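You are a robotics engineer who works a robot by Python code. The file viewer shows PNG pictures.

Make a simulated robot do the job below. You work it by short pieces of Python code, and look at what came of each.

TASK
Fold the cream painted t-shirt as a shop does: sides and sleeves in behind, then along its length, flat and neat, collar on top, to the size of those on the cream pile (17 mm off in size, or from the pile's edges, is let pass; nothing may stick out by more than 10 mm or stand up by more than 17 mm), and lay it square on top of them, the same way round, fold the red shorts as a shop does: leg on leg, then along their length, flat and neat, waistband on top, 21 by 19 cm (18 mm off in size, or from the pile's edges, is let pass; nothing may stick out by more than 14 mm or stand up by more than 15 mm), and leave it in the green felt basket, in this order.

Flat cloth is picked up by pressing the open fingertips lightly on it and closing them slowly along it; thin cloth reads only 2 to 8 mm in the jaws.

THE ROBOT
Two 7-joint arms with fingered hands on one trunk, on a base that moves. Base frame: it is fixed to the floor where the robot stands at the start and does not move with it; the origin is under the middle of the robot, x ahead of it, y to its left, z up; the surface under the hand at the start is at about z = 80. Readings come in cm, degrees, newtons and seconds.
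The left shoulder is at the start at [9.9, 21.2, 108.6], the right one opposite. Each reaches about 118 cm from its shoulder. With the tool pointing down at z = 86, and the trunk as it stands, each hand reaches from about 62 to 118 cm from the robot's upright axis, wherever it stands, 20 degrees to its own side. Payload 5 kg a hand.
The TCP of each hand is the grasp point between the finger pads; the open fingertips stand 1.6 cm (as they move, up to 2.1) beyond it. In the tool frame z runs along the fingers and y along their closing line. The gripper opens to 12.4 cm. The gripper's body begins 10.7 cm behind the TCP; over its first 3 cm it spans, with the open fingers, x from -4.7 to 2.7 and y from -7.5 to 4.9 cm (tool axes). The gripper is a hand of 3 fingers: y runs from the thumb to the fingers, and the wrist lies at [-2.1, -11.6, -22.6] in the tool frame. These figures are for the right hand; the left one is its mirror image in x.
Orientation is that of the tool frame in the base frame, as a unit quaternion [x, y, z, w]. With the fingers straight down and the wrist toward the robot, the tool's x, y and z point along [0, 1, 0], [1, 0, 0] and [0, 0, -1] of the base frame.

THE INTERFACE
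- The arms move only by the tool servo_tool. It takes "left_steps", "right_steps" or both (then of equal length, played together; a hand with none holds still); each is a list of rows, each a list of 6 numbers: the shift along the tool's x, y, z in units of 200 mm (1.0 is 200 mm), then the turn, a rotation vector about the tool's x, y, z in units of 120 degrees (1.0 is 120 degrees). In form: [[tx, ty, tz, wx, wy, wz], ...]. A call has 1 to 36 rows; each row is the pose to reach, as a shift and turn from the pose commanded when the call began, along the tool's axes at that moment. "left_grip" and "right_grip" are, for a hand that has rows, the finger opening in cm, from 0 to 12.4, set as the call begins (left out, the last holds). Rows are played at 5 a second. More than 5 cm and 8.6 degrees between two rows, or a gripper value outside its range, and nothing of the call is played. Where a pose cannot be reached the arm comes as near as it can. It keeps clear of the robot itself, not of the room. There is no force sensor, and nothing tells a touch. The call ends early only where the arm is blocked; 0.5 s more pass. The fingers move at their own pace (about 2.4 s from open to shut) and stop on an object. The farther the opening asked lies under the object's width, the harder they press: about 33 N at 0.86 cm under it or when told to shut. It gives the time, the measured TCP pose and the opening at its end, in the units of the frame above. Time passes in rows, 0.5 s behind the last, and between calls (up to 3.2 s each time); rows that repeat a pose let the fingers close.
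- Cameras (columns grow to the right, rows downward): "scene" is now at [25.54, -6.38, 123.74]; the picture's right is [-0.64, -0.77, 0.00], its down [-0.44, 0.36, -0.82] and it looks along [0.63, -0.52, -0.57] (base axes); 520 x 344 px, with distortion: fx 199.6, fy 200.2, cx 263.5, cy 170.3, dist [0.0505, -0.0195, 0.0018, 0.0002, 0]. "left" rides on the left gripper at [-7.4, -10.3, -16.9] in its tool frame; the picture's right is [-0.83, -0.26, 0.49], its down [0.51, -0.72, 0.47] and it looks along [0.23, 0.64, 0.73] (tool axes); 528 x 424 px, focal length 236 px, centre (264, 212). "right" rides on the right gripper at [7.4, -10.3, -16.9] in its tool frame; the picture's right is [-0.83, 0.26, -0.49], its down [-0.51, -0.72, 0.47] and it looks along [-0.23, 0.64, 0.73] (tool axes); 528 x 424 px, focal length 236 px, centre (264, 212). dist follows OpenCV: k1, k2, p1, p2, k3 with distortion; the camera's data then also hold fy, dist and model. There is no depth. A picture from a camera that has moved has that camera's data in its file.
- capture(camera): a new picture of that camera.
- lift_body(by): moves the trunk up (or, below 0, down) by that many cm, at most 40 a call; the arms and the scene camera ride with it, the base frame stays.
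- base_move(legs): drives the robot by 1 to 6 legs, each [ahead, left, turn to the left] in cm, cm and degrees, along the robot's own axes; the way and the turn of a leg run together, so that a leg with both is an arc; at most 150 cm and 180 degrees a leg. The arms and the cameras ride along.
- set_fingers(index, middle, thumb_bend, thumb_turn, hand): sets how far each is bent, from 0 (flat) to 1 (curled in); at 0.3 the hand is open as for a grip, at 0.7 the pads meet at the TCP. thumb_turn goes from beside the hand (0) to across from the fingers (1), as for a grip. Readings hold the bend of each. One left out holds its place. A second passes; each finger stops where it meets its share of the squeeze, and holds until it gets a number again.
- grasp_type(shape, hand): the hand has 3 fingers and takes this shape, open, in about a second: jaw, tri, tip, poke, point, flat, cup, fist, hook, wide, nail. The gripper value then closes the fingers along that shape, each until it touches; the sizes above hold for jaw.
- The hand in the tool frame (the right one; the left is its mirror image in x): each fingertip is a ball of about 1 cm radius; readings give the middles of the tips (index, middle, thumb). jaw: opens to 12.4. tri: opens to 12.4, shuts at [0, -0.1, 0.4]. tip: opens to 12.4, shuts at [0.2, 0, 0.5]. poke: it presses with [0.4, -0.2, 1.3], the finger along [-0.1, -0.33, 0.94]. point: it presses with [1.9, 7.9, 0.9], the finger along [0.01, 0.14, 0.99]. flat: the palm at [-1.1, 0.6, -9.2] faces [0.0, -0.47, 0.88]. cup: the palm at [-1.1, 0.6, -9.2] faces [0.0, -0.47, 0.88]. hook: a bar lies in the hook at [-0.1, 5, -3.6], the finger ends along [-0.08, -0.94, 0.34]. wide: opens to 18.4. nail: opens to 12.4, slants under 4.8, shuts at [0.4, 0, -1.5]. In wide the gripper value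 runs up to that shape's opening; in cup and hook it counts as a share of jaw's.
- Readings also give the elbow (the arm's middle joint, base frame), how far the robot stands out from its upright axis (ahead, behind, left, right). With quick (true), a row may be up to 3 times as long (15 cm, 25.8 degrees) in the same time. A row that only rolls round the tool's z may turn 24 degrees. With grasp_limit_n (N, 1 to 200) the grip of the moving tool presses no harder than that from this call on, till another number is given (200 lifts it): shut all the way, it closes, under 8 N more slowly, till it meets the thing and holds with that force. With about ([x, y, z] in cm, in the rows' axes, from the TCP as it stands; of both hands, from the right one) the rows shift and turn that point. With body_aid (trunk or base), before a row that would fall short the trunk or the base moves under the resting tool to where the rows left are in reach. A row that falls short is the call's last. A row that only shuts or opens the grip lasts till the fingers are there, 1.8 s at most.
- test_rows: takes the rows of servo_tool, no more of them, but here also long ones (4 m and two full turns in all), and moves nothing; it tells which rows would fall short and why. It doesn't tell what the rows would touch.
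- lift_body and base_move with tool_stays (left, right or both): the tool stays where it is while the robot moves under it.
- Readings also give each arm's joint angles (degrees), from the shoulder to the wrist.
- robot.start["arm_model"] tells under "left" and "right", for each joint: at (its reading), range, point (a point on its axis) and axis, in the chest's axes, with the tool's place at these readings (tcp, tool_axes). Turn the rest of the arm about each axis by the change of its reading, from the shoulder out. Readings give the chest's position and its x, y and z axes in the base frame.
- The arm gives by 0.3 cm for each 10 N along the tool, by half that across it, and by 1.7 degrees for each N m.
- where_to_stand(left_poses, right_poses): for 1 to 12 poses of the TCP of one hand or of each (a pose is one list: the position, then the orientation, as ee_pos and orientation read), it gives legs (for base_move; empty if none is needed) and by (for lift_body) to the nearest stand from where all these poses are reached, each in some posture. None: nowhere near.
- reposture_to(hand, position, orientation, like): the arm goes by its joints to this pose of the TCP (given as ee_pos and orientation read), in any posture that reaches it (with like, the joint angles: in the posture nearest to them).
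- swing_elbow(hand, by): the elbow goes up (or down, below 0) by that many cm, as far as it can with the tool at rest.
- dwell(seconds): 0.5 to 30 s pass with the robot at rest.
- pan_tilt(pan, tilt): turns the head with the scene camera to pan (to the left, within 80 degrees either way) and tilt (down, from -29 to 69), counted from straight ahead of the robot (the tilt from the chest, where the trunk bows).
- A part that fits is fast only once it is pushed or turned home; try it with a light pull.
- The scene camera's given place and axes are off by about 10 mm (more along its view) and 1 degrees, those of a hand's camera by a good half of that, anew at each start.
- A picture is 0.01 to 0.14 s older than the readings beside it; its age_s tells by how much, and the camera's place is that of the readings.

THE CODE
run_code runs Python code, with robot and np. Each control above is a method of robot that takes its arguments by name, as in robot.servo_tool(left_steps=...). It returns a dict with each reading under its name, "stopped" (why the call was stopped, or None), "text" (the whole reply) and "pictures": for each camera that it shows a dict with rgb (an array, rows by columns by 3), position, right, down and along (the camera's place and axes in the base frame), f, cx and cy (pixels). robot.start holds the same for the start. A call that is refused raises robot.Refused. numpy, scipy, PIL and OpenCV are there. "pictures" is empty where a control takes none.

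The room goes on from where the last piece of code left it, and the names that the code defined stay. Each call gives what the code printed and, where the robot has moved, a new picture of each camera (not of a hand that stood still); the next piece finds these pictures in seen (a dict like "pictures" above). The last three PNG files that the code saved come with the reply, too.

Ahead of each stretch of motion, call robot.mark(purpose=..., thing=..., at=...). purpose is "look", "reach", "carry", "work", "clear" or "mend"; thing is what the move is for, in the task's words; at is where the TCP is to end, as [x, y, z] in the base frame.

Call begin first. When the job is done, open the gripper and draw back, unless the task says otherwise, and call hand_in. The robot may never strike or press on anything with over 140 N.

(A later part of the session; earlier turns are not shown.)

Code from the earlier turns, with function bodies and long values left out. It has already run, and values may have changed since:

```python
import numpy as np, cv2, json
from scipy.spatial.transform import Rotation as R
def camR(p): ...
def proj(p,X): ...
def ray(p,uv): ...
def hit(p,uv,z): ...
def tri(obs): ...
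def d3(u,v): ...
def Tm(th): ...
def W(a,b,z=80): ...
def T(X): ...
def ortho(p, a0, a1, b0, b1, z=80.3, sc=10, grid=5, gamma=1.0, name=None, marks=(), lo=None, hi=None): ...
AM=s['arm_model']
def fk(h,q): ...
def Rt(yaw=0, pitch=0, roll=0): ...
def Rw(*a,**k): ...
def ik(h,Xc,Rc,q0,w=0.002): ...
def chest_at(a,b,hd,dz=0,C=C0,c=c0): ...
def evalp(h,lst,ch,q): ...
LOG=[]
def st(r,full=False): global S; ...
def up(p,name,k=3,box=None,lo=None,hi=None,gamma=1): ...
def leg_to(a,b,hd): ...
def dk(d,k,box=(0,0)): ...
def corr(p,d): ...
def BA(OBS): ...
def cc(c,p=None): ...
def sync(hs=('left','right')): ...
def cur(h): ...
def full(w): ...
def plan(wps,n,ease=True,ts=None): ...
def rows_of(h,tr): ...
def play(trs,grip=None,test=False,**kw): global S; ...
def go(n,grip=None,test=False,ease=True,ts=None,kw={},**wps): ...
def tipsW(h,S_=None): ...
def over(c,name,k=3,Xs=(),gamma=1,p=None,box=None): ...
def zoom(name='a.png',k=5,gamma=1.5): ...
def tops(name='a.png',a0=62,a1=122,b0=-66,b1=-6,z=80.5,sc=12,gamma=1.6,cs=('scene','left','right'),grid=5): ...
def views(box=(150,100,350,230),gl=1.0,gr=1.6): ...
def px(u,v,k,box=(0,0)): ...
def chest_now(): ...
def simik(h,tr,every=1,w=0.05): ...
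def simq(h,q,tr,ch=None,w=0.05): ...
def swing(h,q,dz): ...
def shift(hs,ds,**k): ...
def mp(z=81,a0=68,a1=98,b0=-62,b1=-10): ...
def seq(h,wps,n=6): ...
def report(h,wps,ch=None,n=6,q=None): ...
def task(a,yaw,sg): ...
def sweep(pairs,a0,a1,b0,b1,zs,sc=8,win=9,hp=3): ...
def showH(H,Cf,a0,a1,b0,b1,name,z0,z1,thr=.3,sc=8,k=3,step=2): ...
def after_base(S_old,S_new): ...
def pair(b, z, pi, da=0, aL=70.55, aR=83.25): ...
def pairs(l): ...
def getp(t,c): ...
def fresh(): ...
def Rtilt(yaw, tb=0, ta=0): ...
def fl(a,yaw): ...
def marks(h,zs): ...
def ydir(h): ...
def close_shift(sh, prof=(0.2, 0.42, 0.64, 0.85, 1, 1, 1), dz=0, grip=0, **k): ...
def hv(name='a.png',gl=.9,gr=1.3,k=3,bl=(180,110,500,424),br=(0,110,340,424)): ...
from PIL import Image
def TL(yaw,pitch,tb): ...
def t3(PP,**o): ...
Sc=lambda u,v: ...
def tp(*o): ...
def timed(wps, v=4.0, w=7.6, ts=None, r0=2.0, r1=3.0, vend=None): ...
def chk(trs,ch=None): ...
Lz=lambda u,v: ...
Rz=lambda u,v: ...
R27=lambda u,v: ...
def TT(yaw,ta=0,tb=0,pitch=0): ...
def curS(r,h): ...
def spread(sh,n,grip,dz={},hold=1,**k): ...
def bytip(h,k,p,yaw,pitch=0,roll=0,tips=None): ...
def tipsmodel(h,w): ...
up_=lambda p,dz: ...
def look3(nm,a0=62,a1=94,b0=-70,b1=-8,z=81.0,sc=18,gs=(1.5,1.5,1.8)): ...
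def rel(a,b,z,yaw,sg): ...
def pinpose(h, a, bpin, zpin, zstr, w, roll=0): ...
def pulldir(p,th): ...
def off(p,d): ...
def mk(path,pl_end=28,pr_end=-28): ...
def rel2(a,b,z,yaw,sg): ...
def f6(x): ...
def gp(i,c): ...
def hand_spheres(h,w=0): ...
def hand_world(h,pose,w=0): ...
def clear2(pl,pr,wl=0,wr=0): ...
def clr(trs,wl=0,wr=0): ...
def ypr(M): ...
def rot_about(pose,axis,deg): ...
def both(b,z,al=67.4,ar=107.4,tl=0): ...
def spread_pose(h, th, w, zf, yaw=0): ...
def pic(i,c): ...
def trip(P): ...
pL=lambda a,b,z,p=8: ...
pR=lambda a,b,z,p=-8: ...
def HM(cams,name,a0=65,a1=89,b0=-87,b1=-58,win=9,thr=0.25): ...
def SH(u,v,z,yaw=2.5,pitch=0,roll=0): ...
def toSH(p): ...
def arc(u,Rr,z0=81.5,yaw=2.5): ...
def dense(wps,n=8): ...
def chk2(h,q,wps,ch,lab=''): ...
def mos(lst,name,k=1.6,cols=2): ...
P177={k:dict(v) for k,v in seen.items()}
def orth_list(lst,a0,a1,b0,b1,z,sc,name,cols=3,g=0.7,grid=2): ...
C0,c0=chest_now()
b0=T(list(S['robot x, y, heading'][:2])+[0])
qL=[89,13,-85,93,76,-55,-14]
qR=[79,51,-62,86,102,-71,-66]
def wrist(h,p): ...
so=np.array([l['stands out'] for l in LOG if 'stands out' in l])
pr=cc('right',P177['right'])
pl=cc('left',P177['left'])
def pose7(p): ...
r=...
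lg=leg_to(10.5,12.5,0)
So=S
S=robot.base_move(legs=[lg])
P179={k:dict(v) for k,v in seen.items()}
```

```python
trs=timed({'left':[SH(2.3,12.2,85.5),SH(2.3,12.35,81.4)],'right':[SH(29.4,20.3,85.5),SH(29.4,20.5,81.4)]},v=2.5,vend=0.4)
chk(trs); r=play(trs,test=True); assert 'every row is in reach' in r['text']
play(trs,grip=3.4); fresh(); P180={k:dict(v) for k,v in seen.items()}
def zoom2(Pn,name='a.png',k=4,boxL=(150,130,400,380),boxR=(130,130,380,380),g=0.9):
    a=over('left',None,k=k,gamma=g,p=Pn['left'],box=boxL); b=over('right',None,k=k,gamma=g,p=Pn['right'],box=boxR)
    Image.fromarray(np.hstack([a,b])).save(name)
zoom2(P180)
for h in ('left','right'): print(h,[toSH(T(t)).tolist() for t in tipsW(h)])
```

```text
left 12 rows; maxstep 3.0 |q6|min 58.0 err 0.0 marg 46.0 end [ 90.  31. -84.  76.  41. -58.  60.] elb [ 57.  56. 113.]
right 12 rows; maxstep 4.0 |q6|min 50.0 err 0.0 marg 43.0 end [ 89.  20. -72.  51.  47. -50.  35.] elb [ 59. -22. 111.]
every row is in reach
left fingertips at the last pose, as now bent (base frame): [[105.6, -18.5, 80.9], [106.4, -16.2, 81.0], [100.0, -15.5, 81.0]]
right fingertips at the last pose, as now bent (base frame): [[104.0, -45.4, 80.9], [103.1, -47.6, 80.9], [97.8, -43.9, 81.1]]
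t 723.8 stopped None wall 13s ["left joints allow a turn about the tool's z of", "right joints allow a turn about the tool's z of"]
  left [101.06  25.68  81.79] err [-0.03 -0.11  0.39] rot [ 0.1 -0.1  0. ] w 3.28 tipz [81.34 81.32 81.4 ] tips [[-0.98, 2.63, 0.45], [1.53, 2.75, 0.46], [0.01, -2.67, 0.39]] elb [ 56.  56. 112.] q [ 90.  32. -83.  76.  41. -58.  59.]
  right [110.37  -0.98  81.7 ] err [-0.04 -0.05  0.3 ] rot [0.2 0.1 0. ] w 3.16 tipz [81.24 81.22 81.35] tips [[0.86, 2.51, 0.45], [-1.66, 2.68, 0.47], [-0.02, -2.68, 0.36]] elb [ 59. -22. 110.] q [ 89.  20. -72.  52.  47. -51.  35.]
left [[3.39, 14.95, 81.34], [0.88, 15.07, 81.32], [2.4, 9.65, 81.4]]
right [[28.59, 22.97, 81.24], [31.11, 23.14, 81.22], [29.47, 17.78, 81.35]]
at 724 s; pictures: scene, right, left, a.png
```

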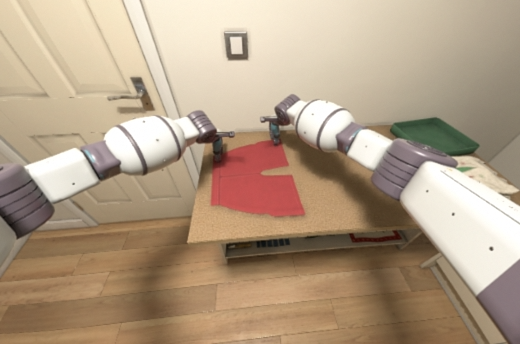

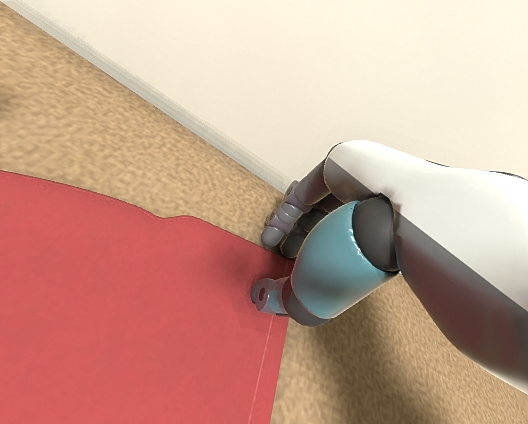

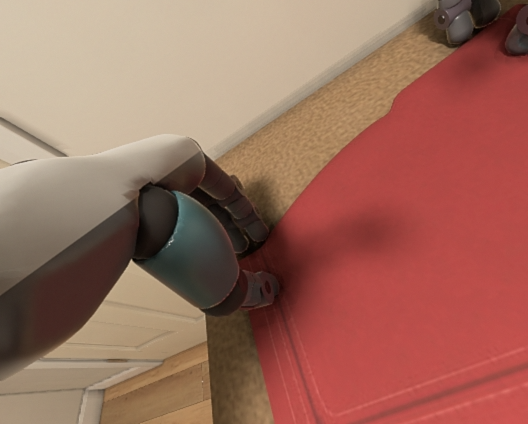

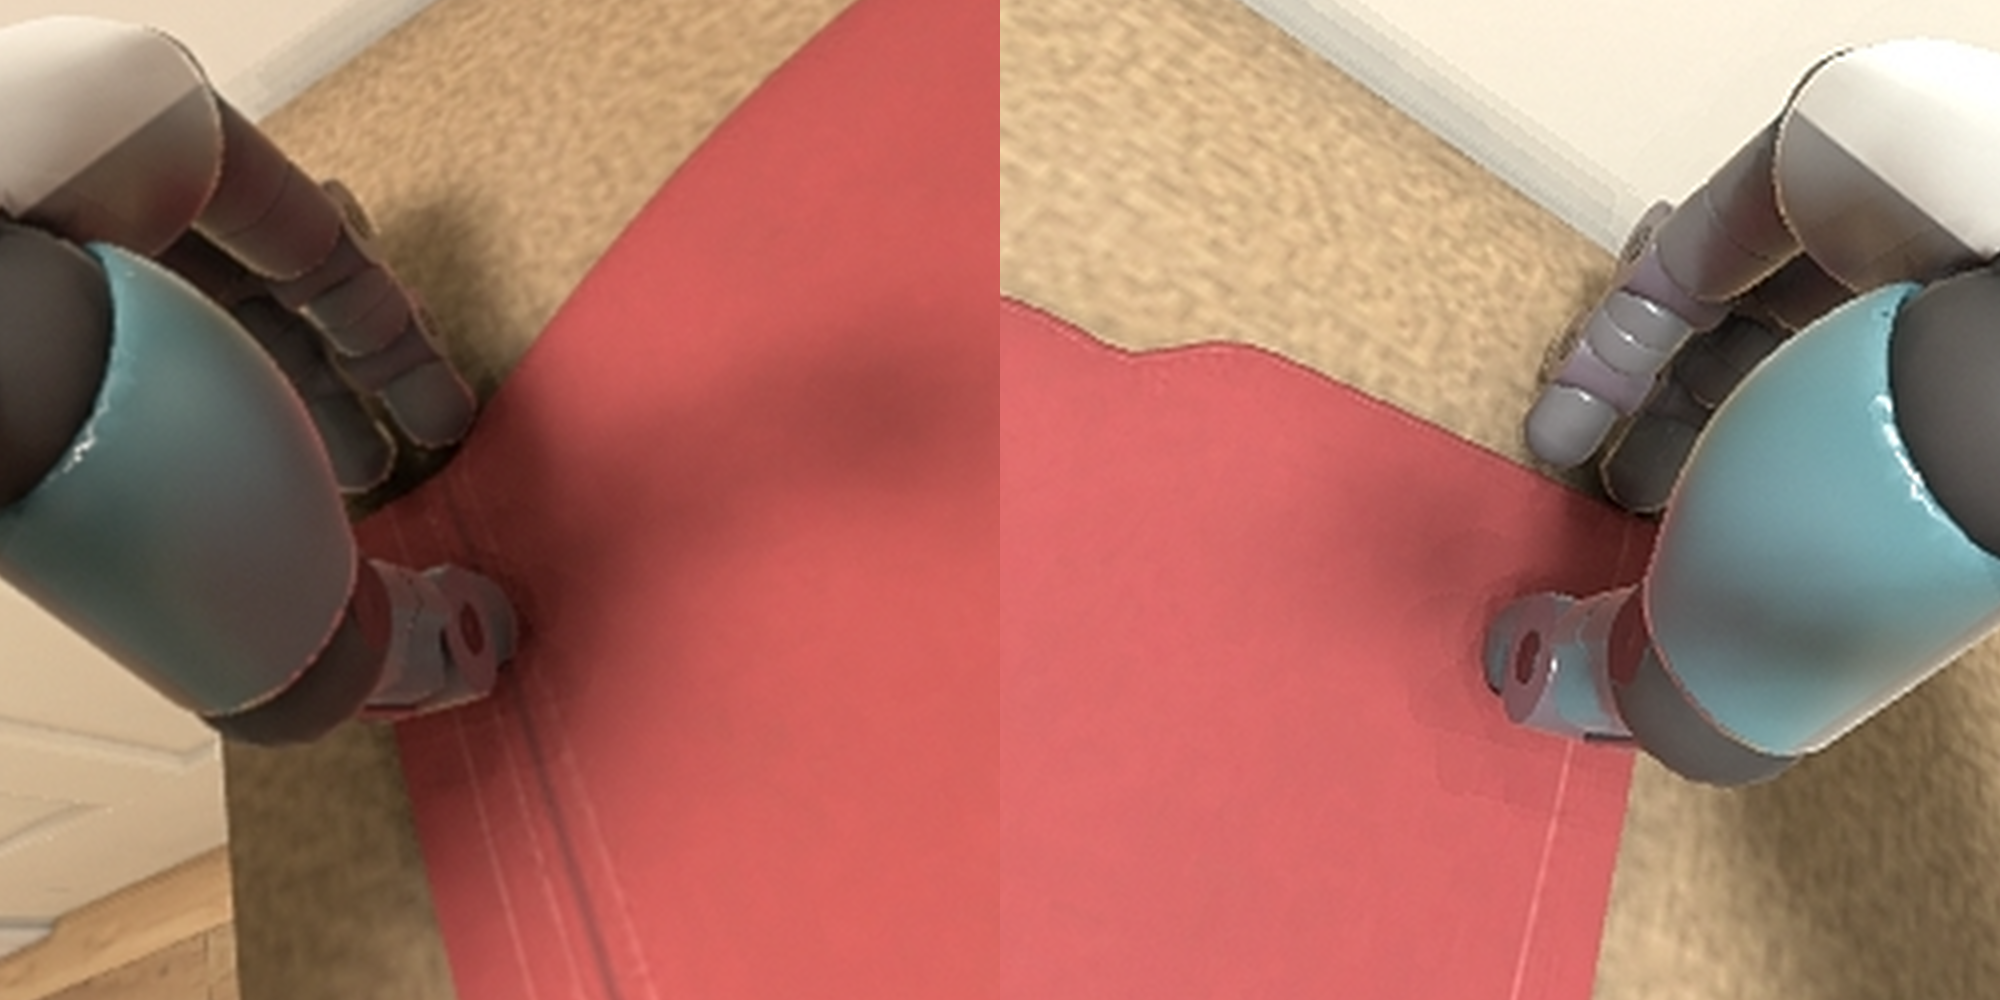

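```python
close_shift({'left':-0.8,'right':-0.8},dz=0.15,grasp_limit_n=18)
fresh(); P181={k:dict(v) for k,v in seen.items()}
zoom2(P181)
for h in ('left','right'): print(h,[toSH(T(t)).tolist() for t in tipsW(h)])
```

```text
t 725.8 stopped None wall 16s ["left joints allow a turn about the tool's z of", "right joints allow a turn about the tool's z of"]
  left [100.26  25.67  81.61] err [-0.03 -0.09  0.06] rot [-0.  -0.2 -0.1] w 0.0 tipz [81.04 81.25 81.34] tips [[-0.85, 0.76, 0.57], [1.62, 0.53, 0.36], [0.0, -1.22, 0.27]] elb [ 56.  56. 113.] q [ 90.  32. -84.  78.  40. -58.  60.]
  right [109.54  -1.08  81.77] err [-0.08 -0.12  0.22] rot [0.1 0.1 0.2] w 0.01 tipz [81.32 81.45 81.36] tips [[0.95, 0.37, 0.45], [-1.47, 0.22, 0.32], [0.06, -1.46, 0.41]] elb [ 59. -23. 111.] q [ 88.  21. -72.  54.  46. -52.  36.]
left [[3.24, 12.28, 81.04], [0.77, 12.05, 81.25], [2.39, 10.3, 81.34]]
right [[28.57, 19.99, 81.32], [30.99, 19.83, 81.45], [29.45, 18.16, 81.36]]
at 726 s; pictures: scene, right, left, a.png
```

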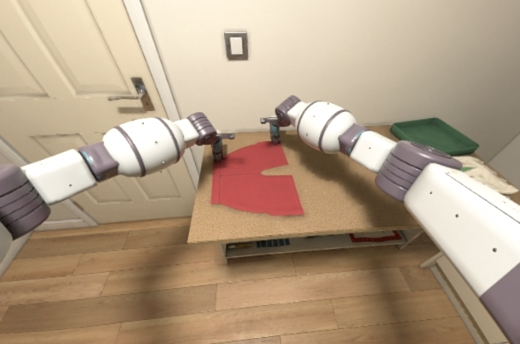

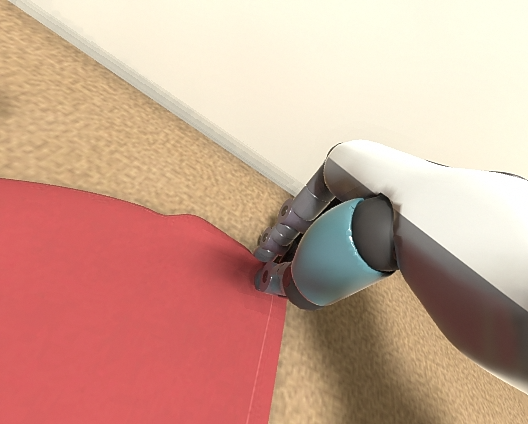

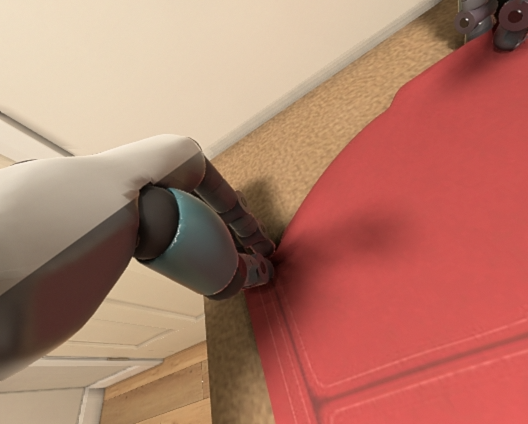

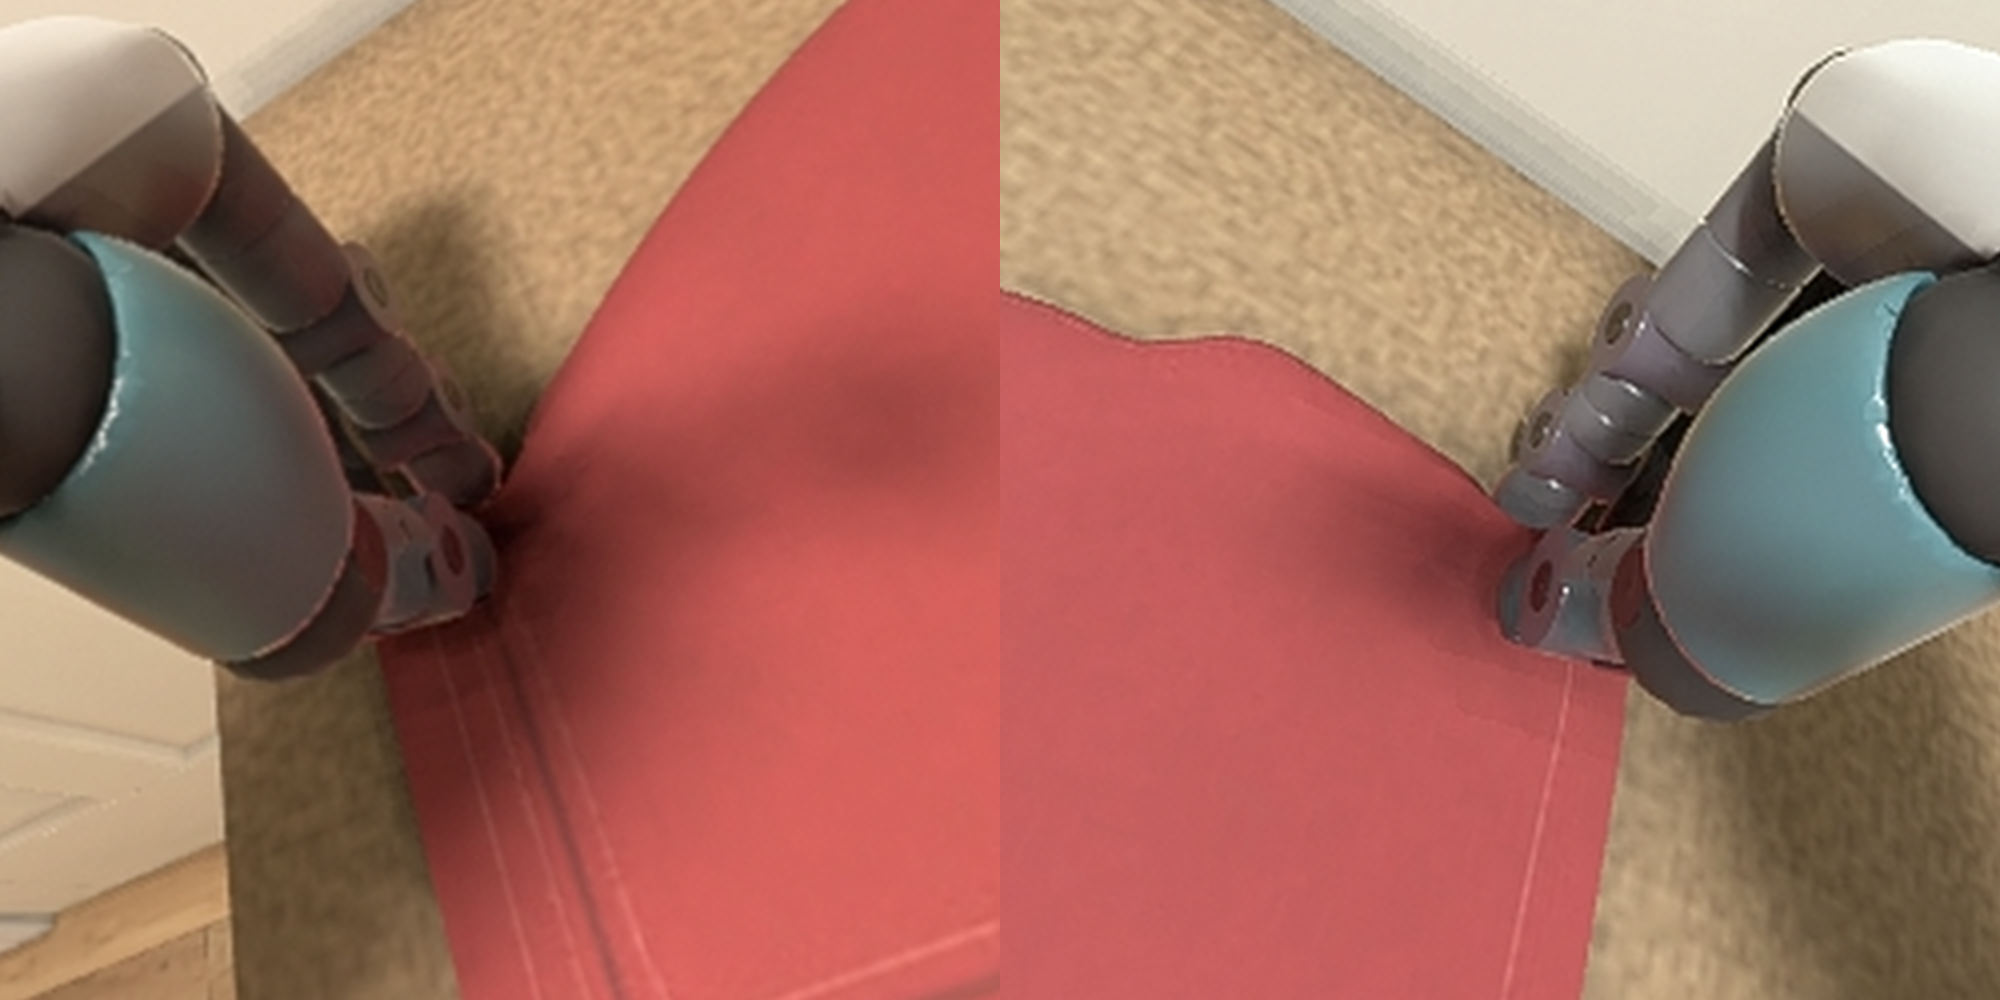

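```python
robot.mark(purpose='work',thing='red shorts',at=[float(x) for x in W(*SH(2.3,-10.7,83.6)[:3])])
trs=timed({'left':[SH(2.3,10.9,83.0),SH(2.3,9.4,85.3)],'right':[SH(29.4,18.7,84.0),SH(29.4,16.2,88.0)]},v=1.8,ts=[.4,1]); chk(trs)
play(trs); fresh(); P182={k:dict(v) for k,v in seen.items()}
zoom2(P182)
```

```text
left 7 rows; maxstep 2.0 |q6|min 59.0 err 0.0 marg 52.0 end [ 92.  35. -83.  84.  41. -63.  62.] elb [ 56.  58. 114.]
right 7 rows; maxstep 3.0 |q6|min 52.0 err 0.0 marg 45.0 end [ 90.  28. -71.  68.  45. -59.  41.] elb [ 57. -28. 113.]
t 727.7 stopped None wall 17s ["left joints allow a turn about the tool's z of", "right joints allow a turn about the tool's z of"]
  left [98.03 25.67 85.35] err [-0.11  0.01  0.05] rot [-0.  -0.2 -0.1] w 0.0 tipz [84.78 84.93 85.08] tips [[-0.85, 0.76, 0.57], [1.5, 0.31, 0.42], [0.0, -1.22, 0.27]] elb [ 55.  58. 114.] q [ 91.  35. -82.  85.  41. -63.  62.]
  right [106.07  -1.49  87.93] err [-0.05 -0.37 -0.07] rot [-0.2  0.1  0.2] w 0.01 tipz [87.44 87.61 87.54] tips [[1.0, 0.4, 0.49], [-1.47, 0.22, 0.32], [0.06, -1.39, 0.38]] elb [ 57. -28. 113.] q [ 90.  28. -72.  68.  45. -59.  42.]
at 728 s; pictures: scene, right, left, a.png
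```

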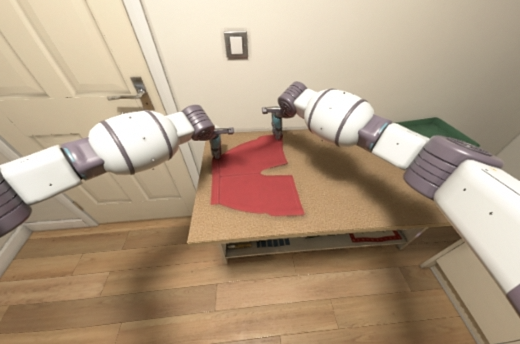

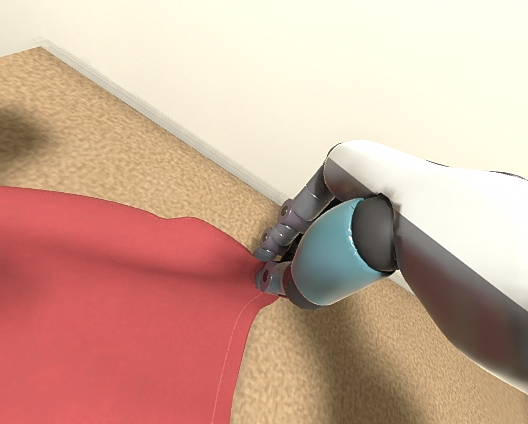

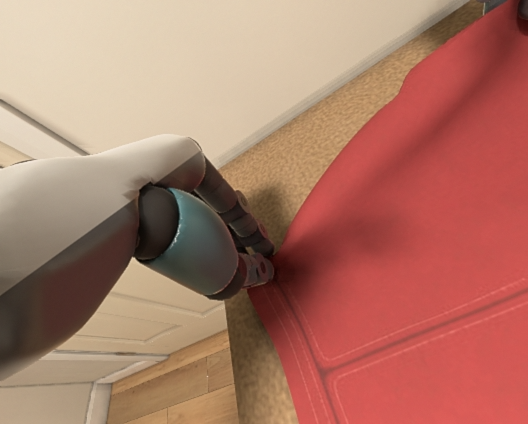

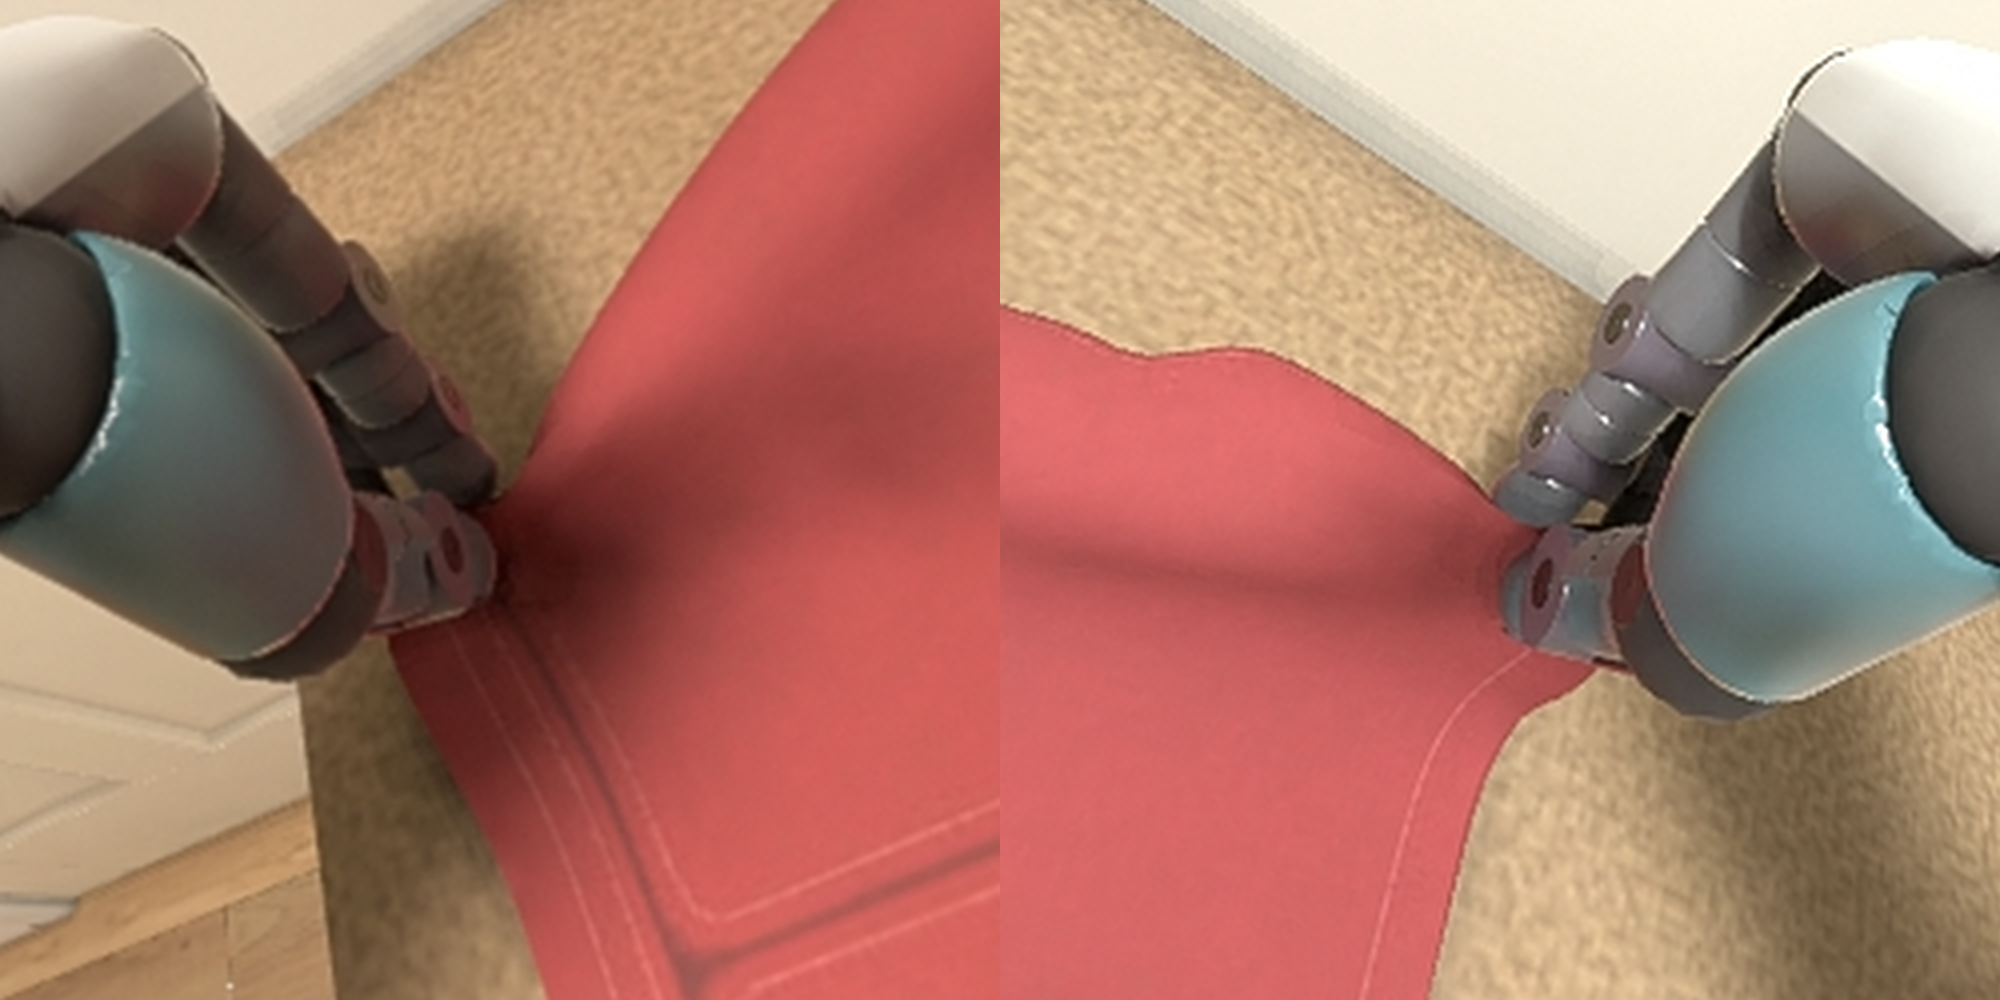

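```python
trs=timed({'left':[SH(2.3,6.3,88.6,2.5,2),SH(2.3,0,92.2,2.5,8),SH(2.3,-3.2,91.6,2.5,15)],'right':[SH(29.3,11,93.6,2.5,2),SH(29.3,0,100.0,2.5,8),SH(29.3,-5.6,98.8,2.5,15)]},v=3.0,ts=[.3,.76,1]); chk(trs)
play(trs); fresh(); P183={k:dict(v) for k,v in seen.items()}
over('scene','a.png',k=7,p=P183['scene'],box=(170,90,350,240))
```

```text
left 12 rows; maxstep 5.0 |q6|min 63.0 err 0.1 marg 28.0 end [ 87.  47. -83. 116.  19. -73.  80.] elb [ 49.  66. 114.]
right 12 rows; maxstep 6.0 |q6|min 60.0 err 0.1 marg 24.0 end [ 84.  51. -70. 120.  26. -73.  67.] elb [ 46. -43. 114.]
t 730.5 stopped None wall 22s ["left joints allow a turn about the tool's z of", "right joints allow a turn about the tool's z of"]
  left [85.57 25.23 91.55] err [ 0.01  0.12 -0.05] rot [-0.  -0.3 -0.1] w 0.0 tipz [91.2  91.22 90.99] tips [[-0.85, 0.76, 0.57], [1.5, 0.31, 0.42], [0.02, -1.03, 0.3]] elb [ 49.  66. 114.] q [ 88.  47. -84. 116.  19. -73.  81.]
  right [84.55 -2.06 98.78] err [ 0.22 -0.09 -0.02] rot [-0.   0.1  0.1] w 0.01 tipz [98.41 98.52 98.05] tips [[1.0, 0.4, 0.49], [-1.47, 0.22, 0.32], [0.06, -1.39, 0.38]] elb [ 46. -43. 113.] q [ 83.  51. -69. 120.  26. -73.  67.]
at 731 s; pictures: scene, right, left, a.png
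```

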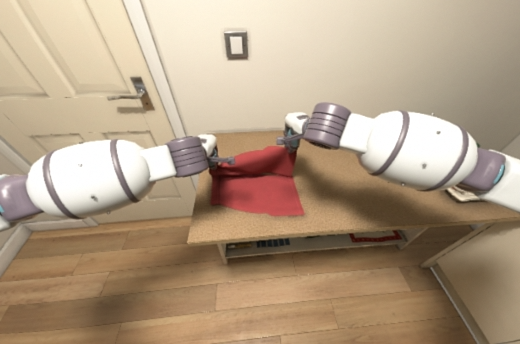

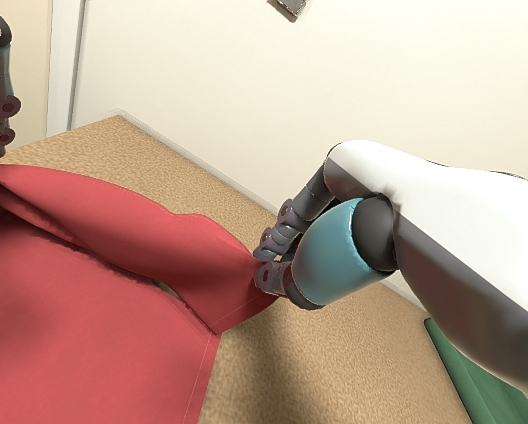

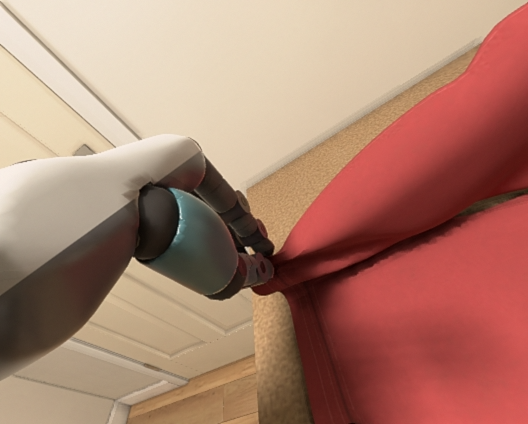

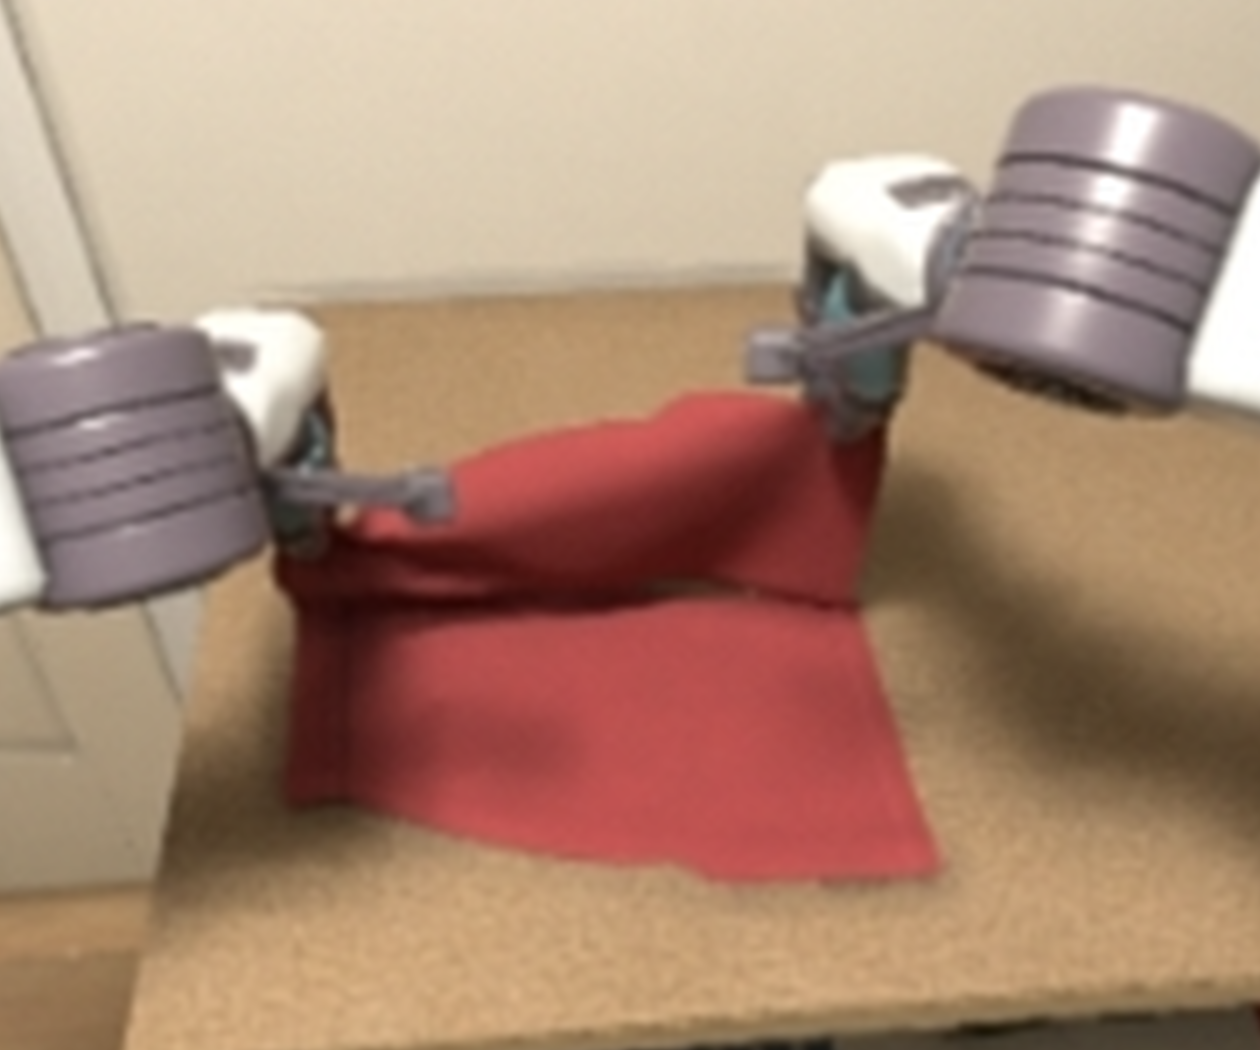

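```python
X,r=tp((P183,'right',(174,214)),(P183,'left',(470,69))); print('step',toSH(X),r)
X,r=tp((P183,'right',(174,214)),(P183,'left',(470,69)),(P183,'scene',px(660,416,7,(170,90)))); print('step',toSH(X),r)
X,r=tp((P183,'right',(219,335)),(P183,'scene',px(860,606,7,(170,90)))); print('inner hem',toSH(X),r)
print(toSH(T(hit(cc('right',P183['right']),(219,335),81))))
for uv in ((305,215.0),(211.3,204.5)): print(toSH(T(hit(cc('scene',P183['scene']),uv,80.9))),toSH(T(hit(cc('scene',P179['scene']),uv,80.9))))
a=over('left',None,k=3,gamma=.8,p=P183['left'],box=(228,0,528,424)); b=over('right',None,k=3,gamma=.8,p=P183['right'],box=(0,0,330,424))
Image.fromarray(np.hstack([a,b])).save('a.png')
```

```text
step [20.03 -4.29 97.02] [[-0.0, 0.1], [-0.2, -0.1]]
step [20.36 -4.04 96.95] [[4.3, 0.8], [2.3, -3.2], [-1.3, 0.6]]
inner hem [32.45 -4.83 82.07] [[1.8, 0.4], [-0.5, 0.2]]
[32.57 -4.36 81.  ]
[ 33.09 -22.25  80.9 ] [ 33.04 -22.25  80.9 ]
[  0.25 -13.49  80.9 ] [  0.18 -13.49  80.9 ]
at 731 s; pictures: a.png
```

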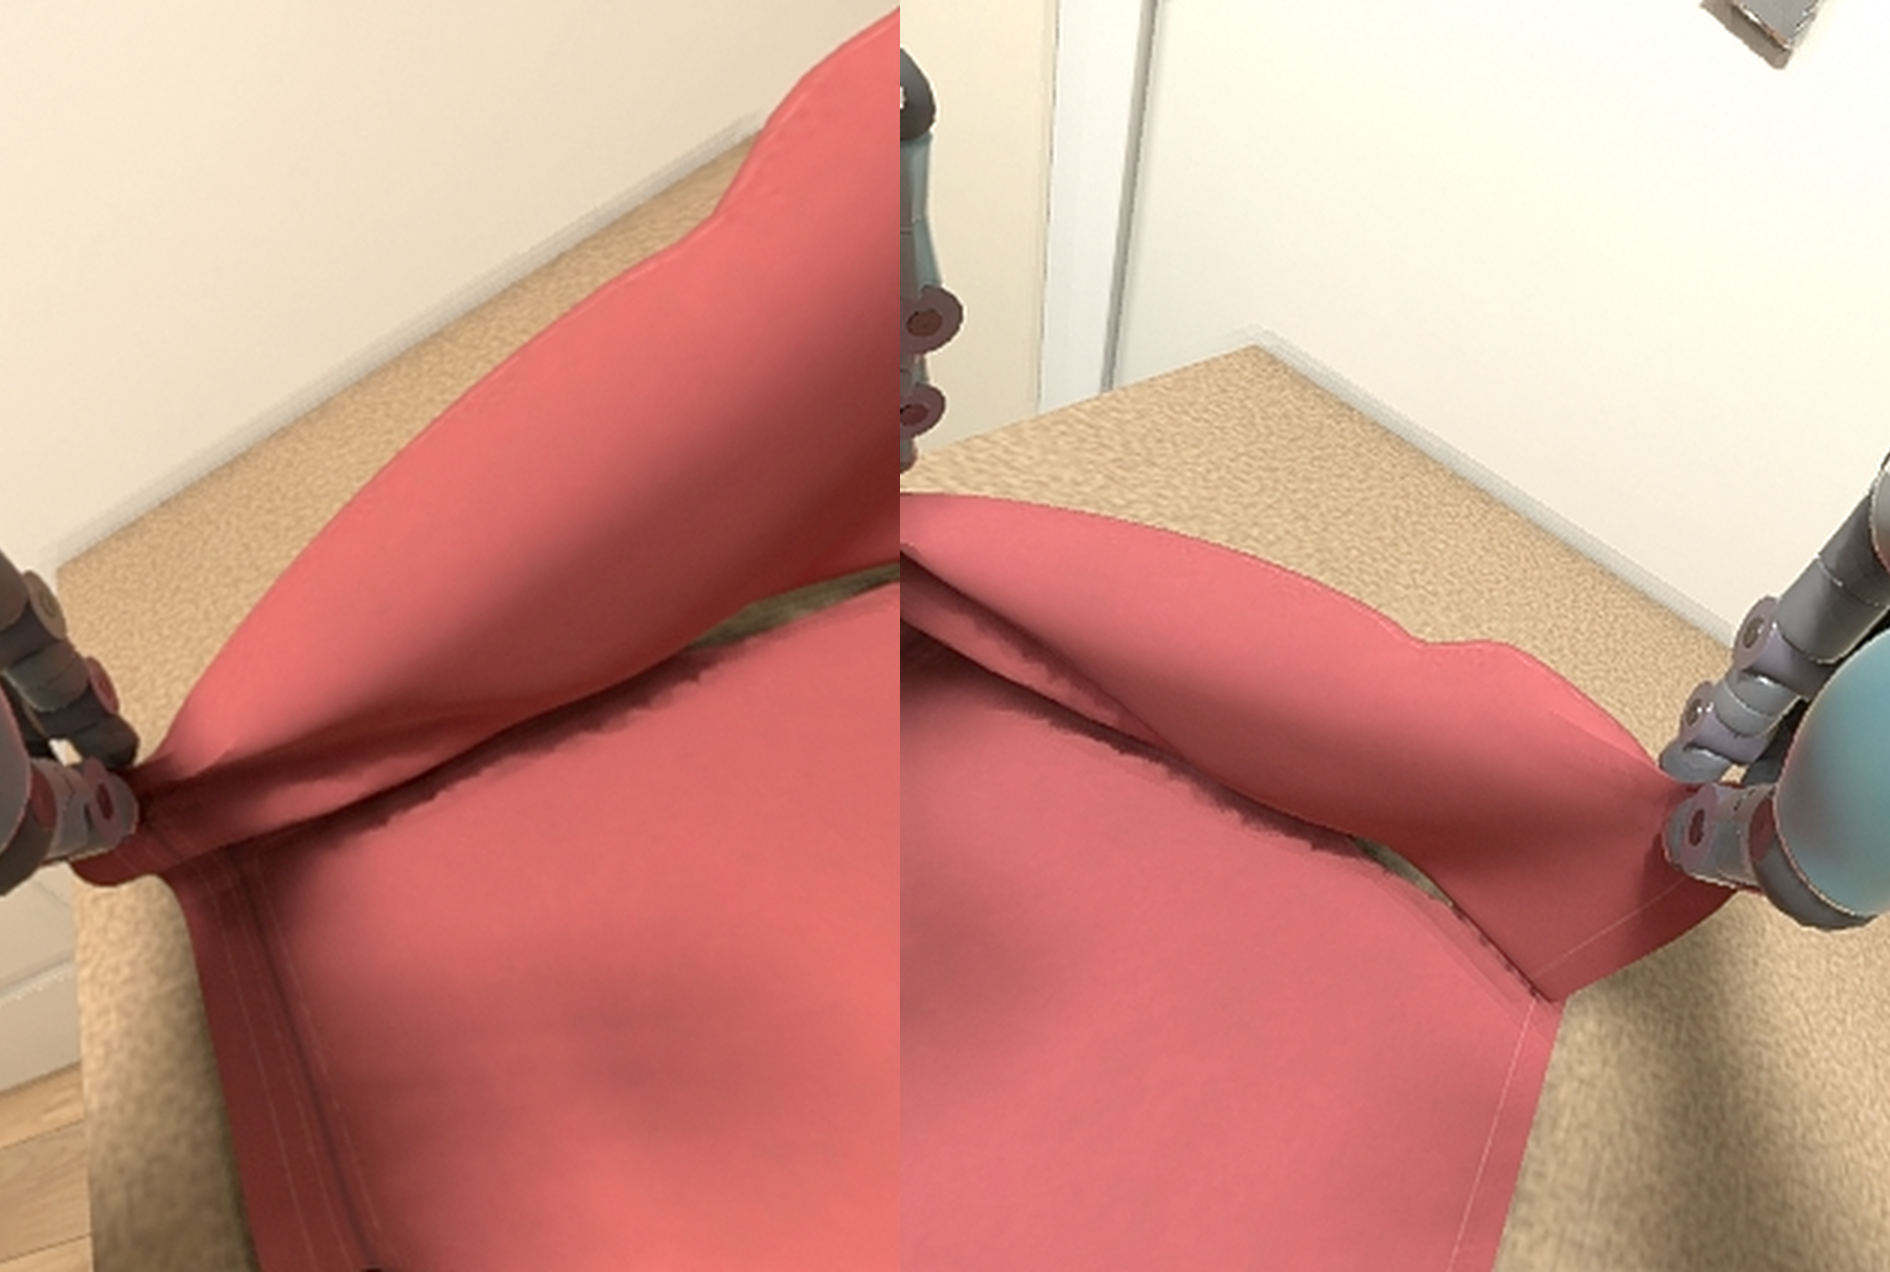

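```python
trs=timed({'left':[SH(2.3,-5.8,89.3,2.5,22),SH(2.3,-8.8,86.0,2.5,31),SH(2.3,-10.6,83.9,2.5,35)],'right':[SH(29.3,-10.0,94.6,2.5,22),SH(29.35,-15.4,88.4,2.5,31),SH(29.4,-18.8,83.9,2.5,35)]},v=2.2,vend=0.8,ts=[.3,.7,1]); chk(trs)
r=play(trs,test=True); assert 'every row is in reach' in r['text']
play(trs); fresh(); P184={k:dict(v) for k,v in seen.items()}
orth_list([(P184,'scene'),(P184,'left'),(P184,'right')],62,96,-10,34,81.8,15,'a.png',g=0.9)
over('scene','b.png',k=7,p=P184['scene'],box=(170,120,350,250))
```

```text
left 13 rows; maxstep 5.0 |q6|min 73.0 err 0.1 marg 23.0 end [ 73.  48. -91. 121. -23. -77.  98.] elb [ 44.  67. 106.]
right 13 rows; maxstep 7.0 |q6|min 69.0 err 0.1 marg 14.0 end [ 57.  57. -78. 129. -30. -69.  92.] elb [ 34. -46. 105.]
every row is in reach
left fingertips at the last pose, as now bent (base frame): [[82.0, -9.6, 83.8], [82.6, -7.3, 83.8], [80.8, -8.2, 83.0]]
right fingertips at the last pose, as now bent (base frame): [[65.0, -30.2, 83.6], [63.9, -32.5, 83.7], [63.2, -30.6, 82.7]]
t 734.2 stopped None wall 23s ["left joints allow a turn about the tool's z of", "right joints allow a turn about the tool's z of"]
  left [78.06 24.83 83.94] err [-0.1   0.04  0.04] rot [ 0.2 -0.1  0.1] w 0.0 tipz [83.91 83.77 83.11] tips [[-0.85, 0.76, 0.57], [1.5, 0.31, 0.42], [0.02, -1.03, 0.3]] elb [ 44.  67. 107.] q [ 74.  48. -91. 121. -22. -77.  98.]
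  right [71.21 -2.89 83.7 ] err [ 0.06 -0.25 -0.2 ] rot [ 0.1 -0.1 -0. ] w 0.01 tipz [83.53 83.57 82.59] tips [[1.0, 0.4, 0.49], [-1.47, 0.22, 0.32], [0.06, -1.39, 0.38]] elb [ 33. -47. 105.] q [ 58.  57. -79. 129. -30. -69.  92.]
at 734 s; pictures: scene, right, left, a.png, b.png
```

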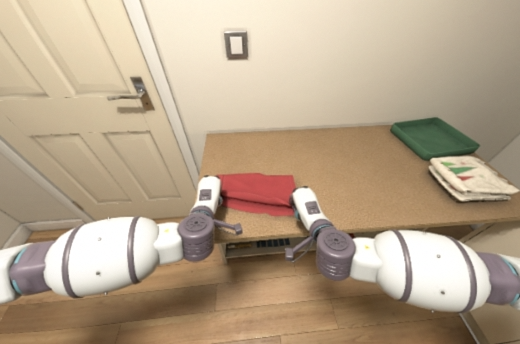

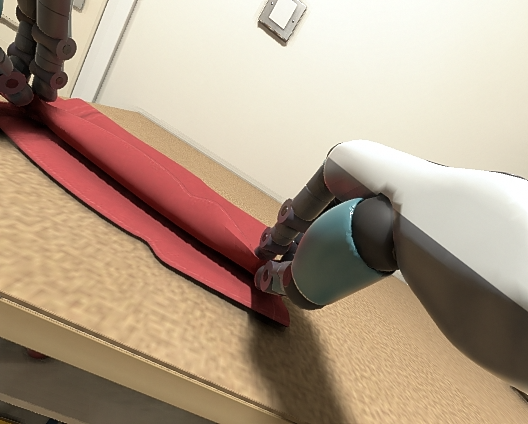

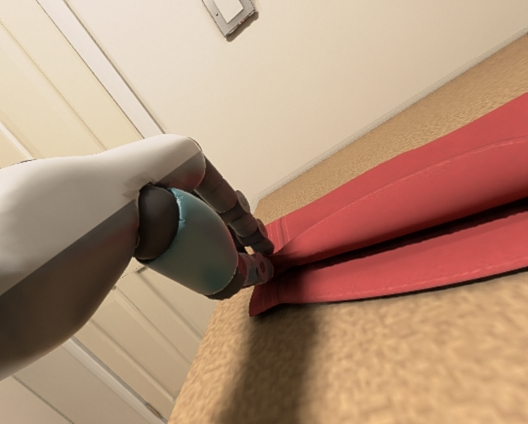

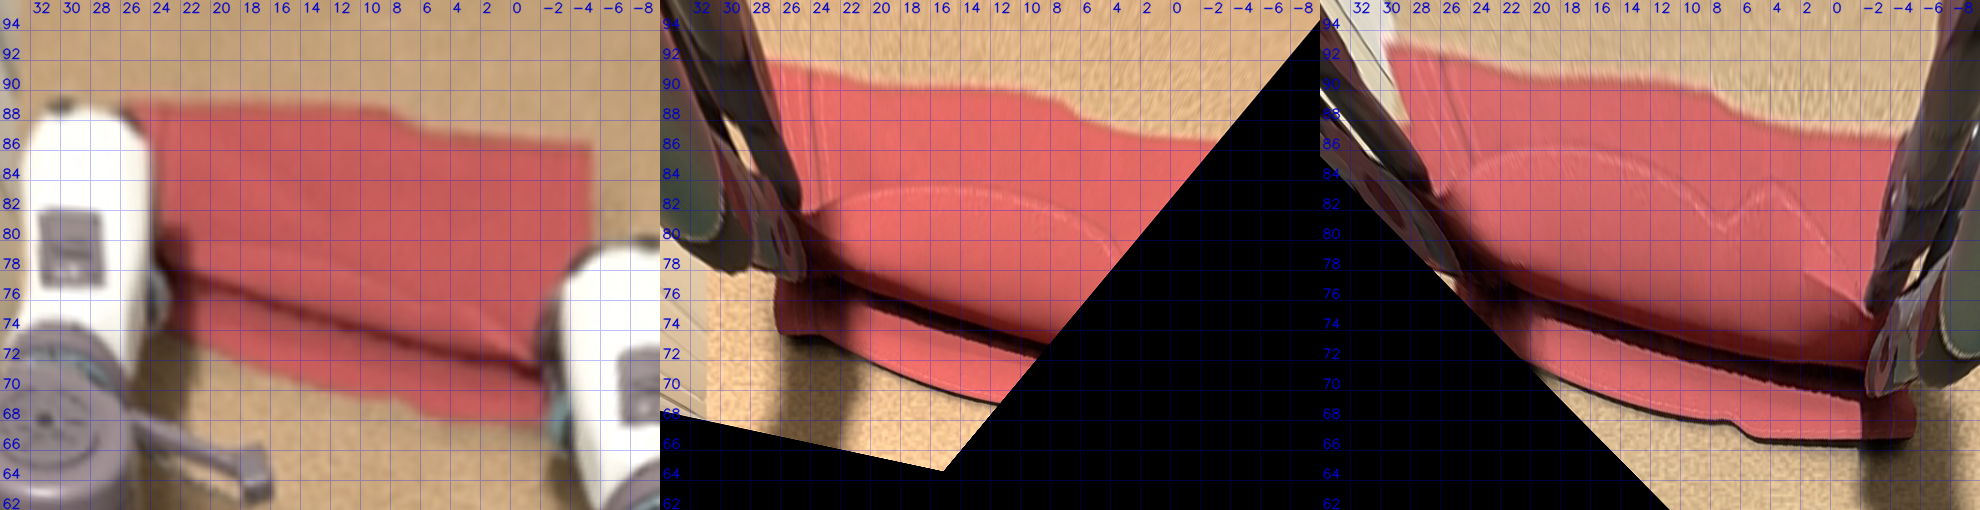

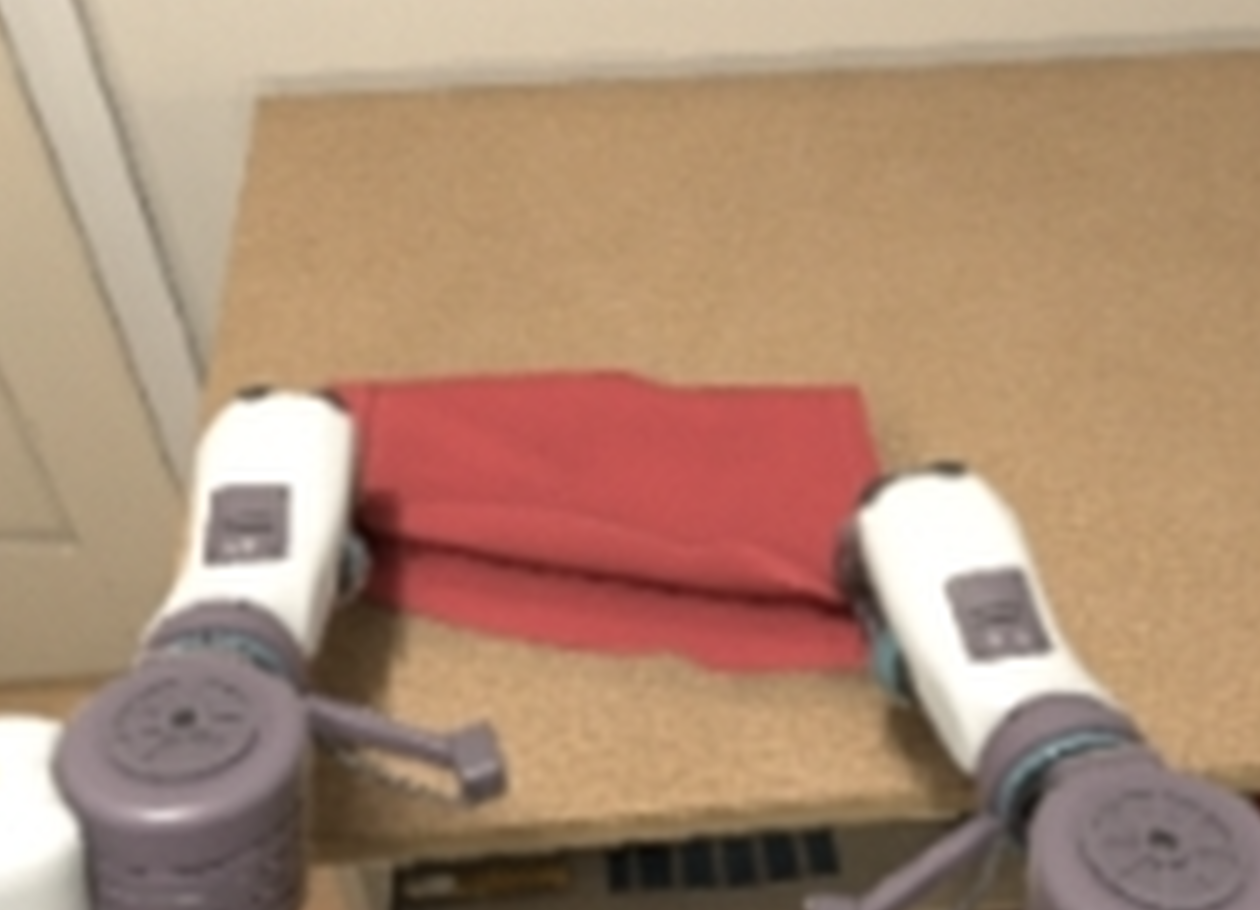

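```python
over('right','a.png',k=6,gamma=.9,p=P184['right'],box=(0,80,320,340))
over('left','b.png',k=6,gamma=.9,p=P184['left'],box=(230,80,528,340))
```

```text
at 734 s; pictures: a.png, b.png
```

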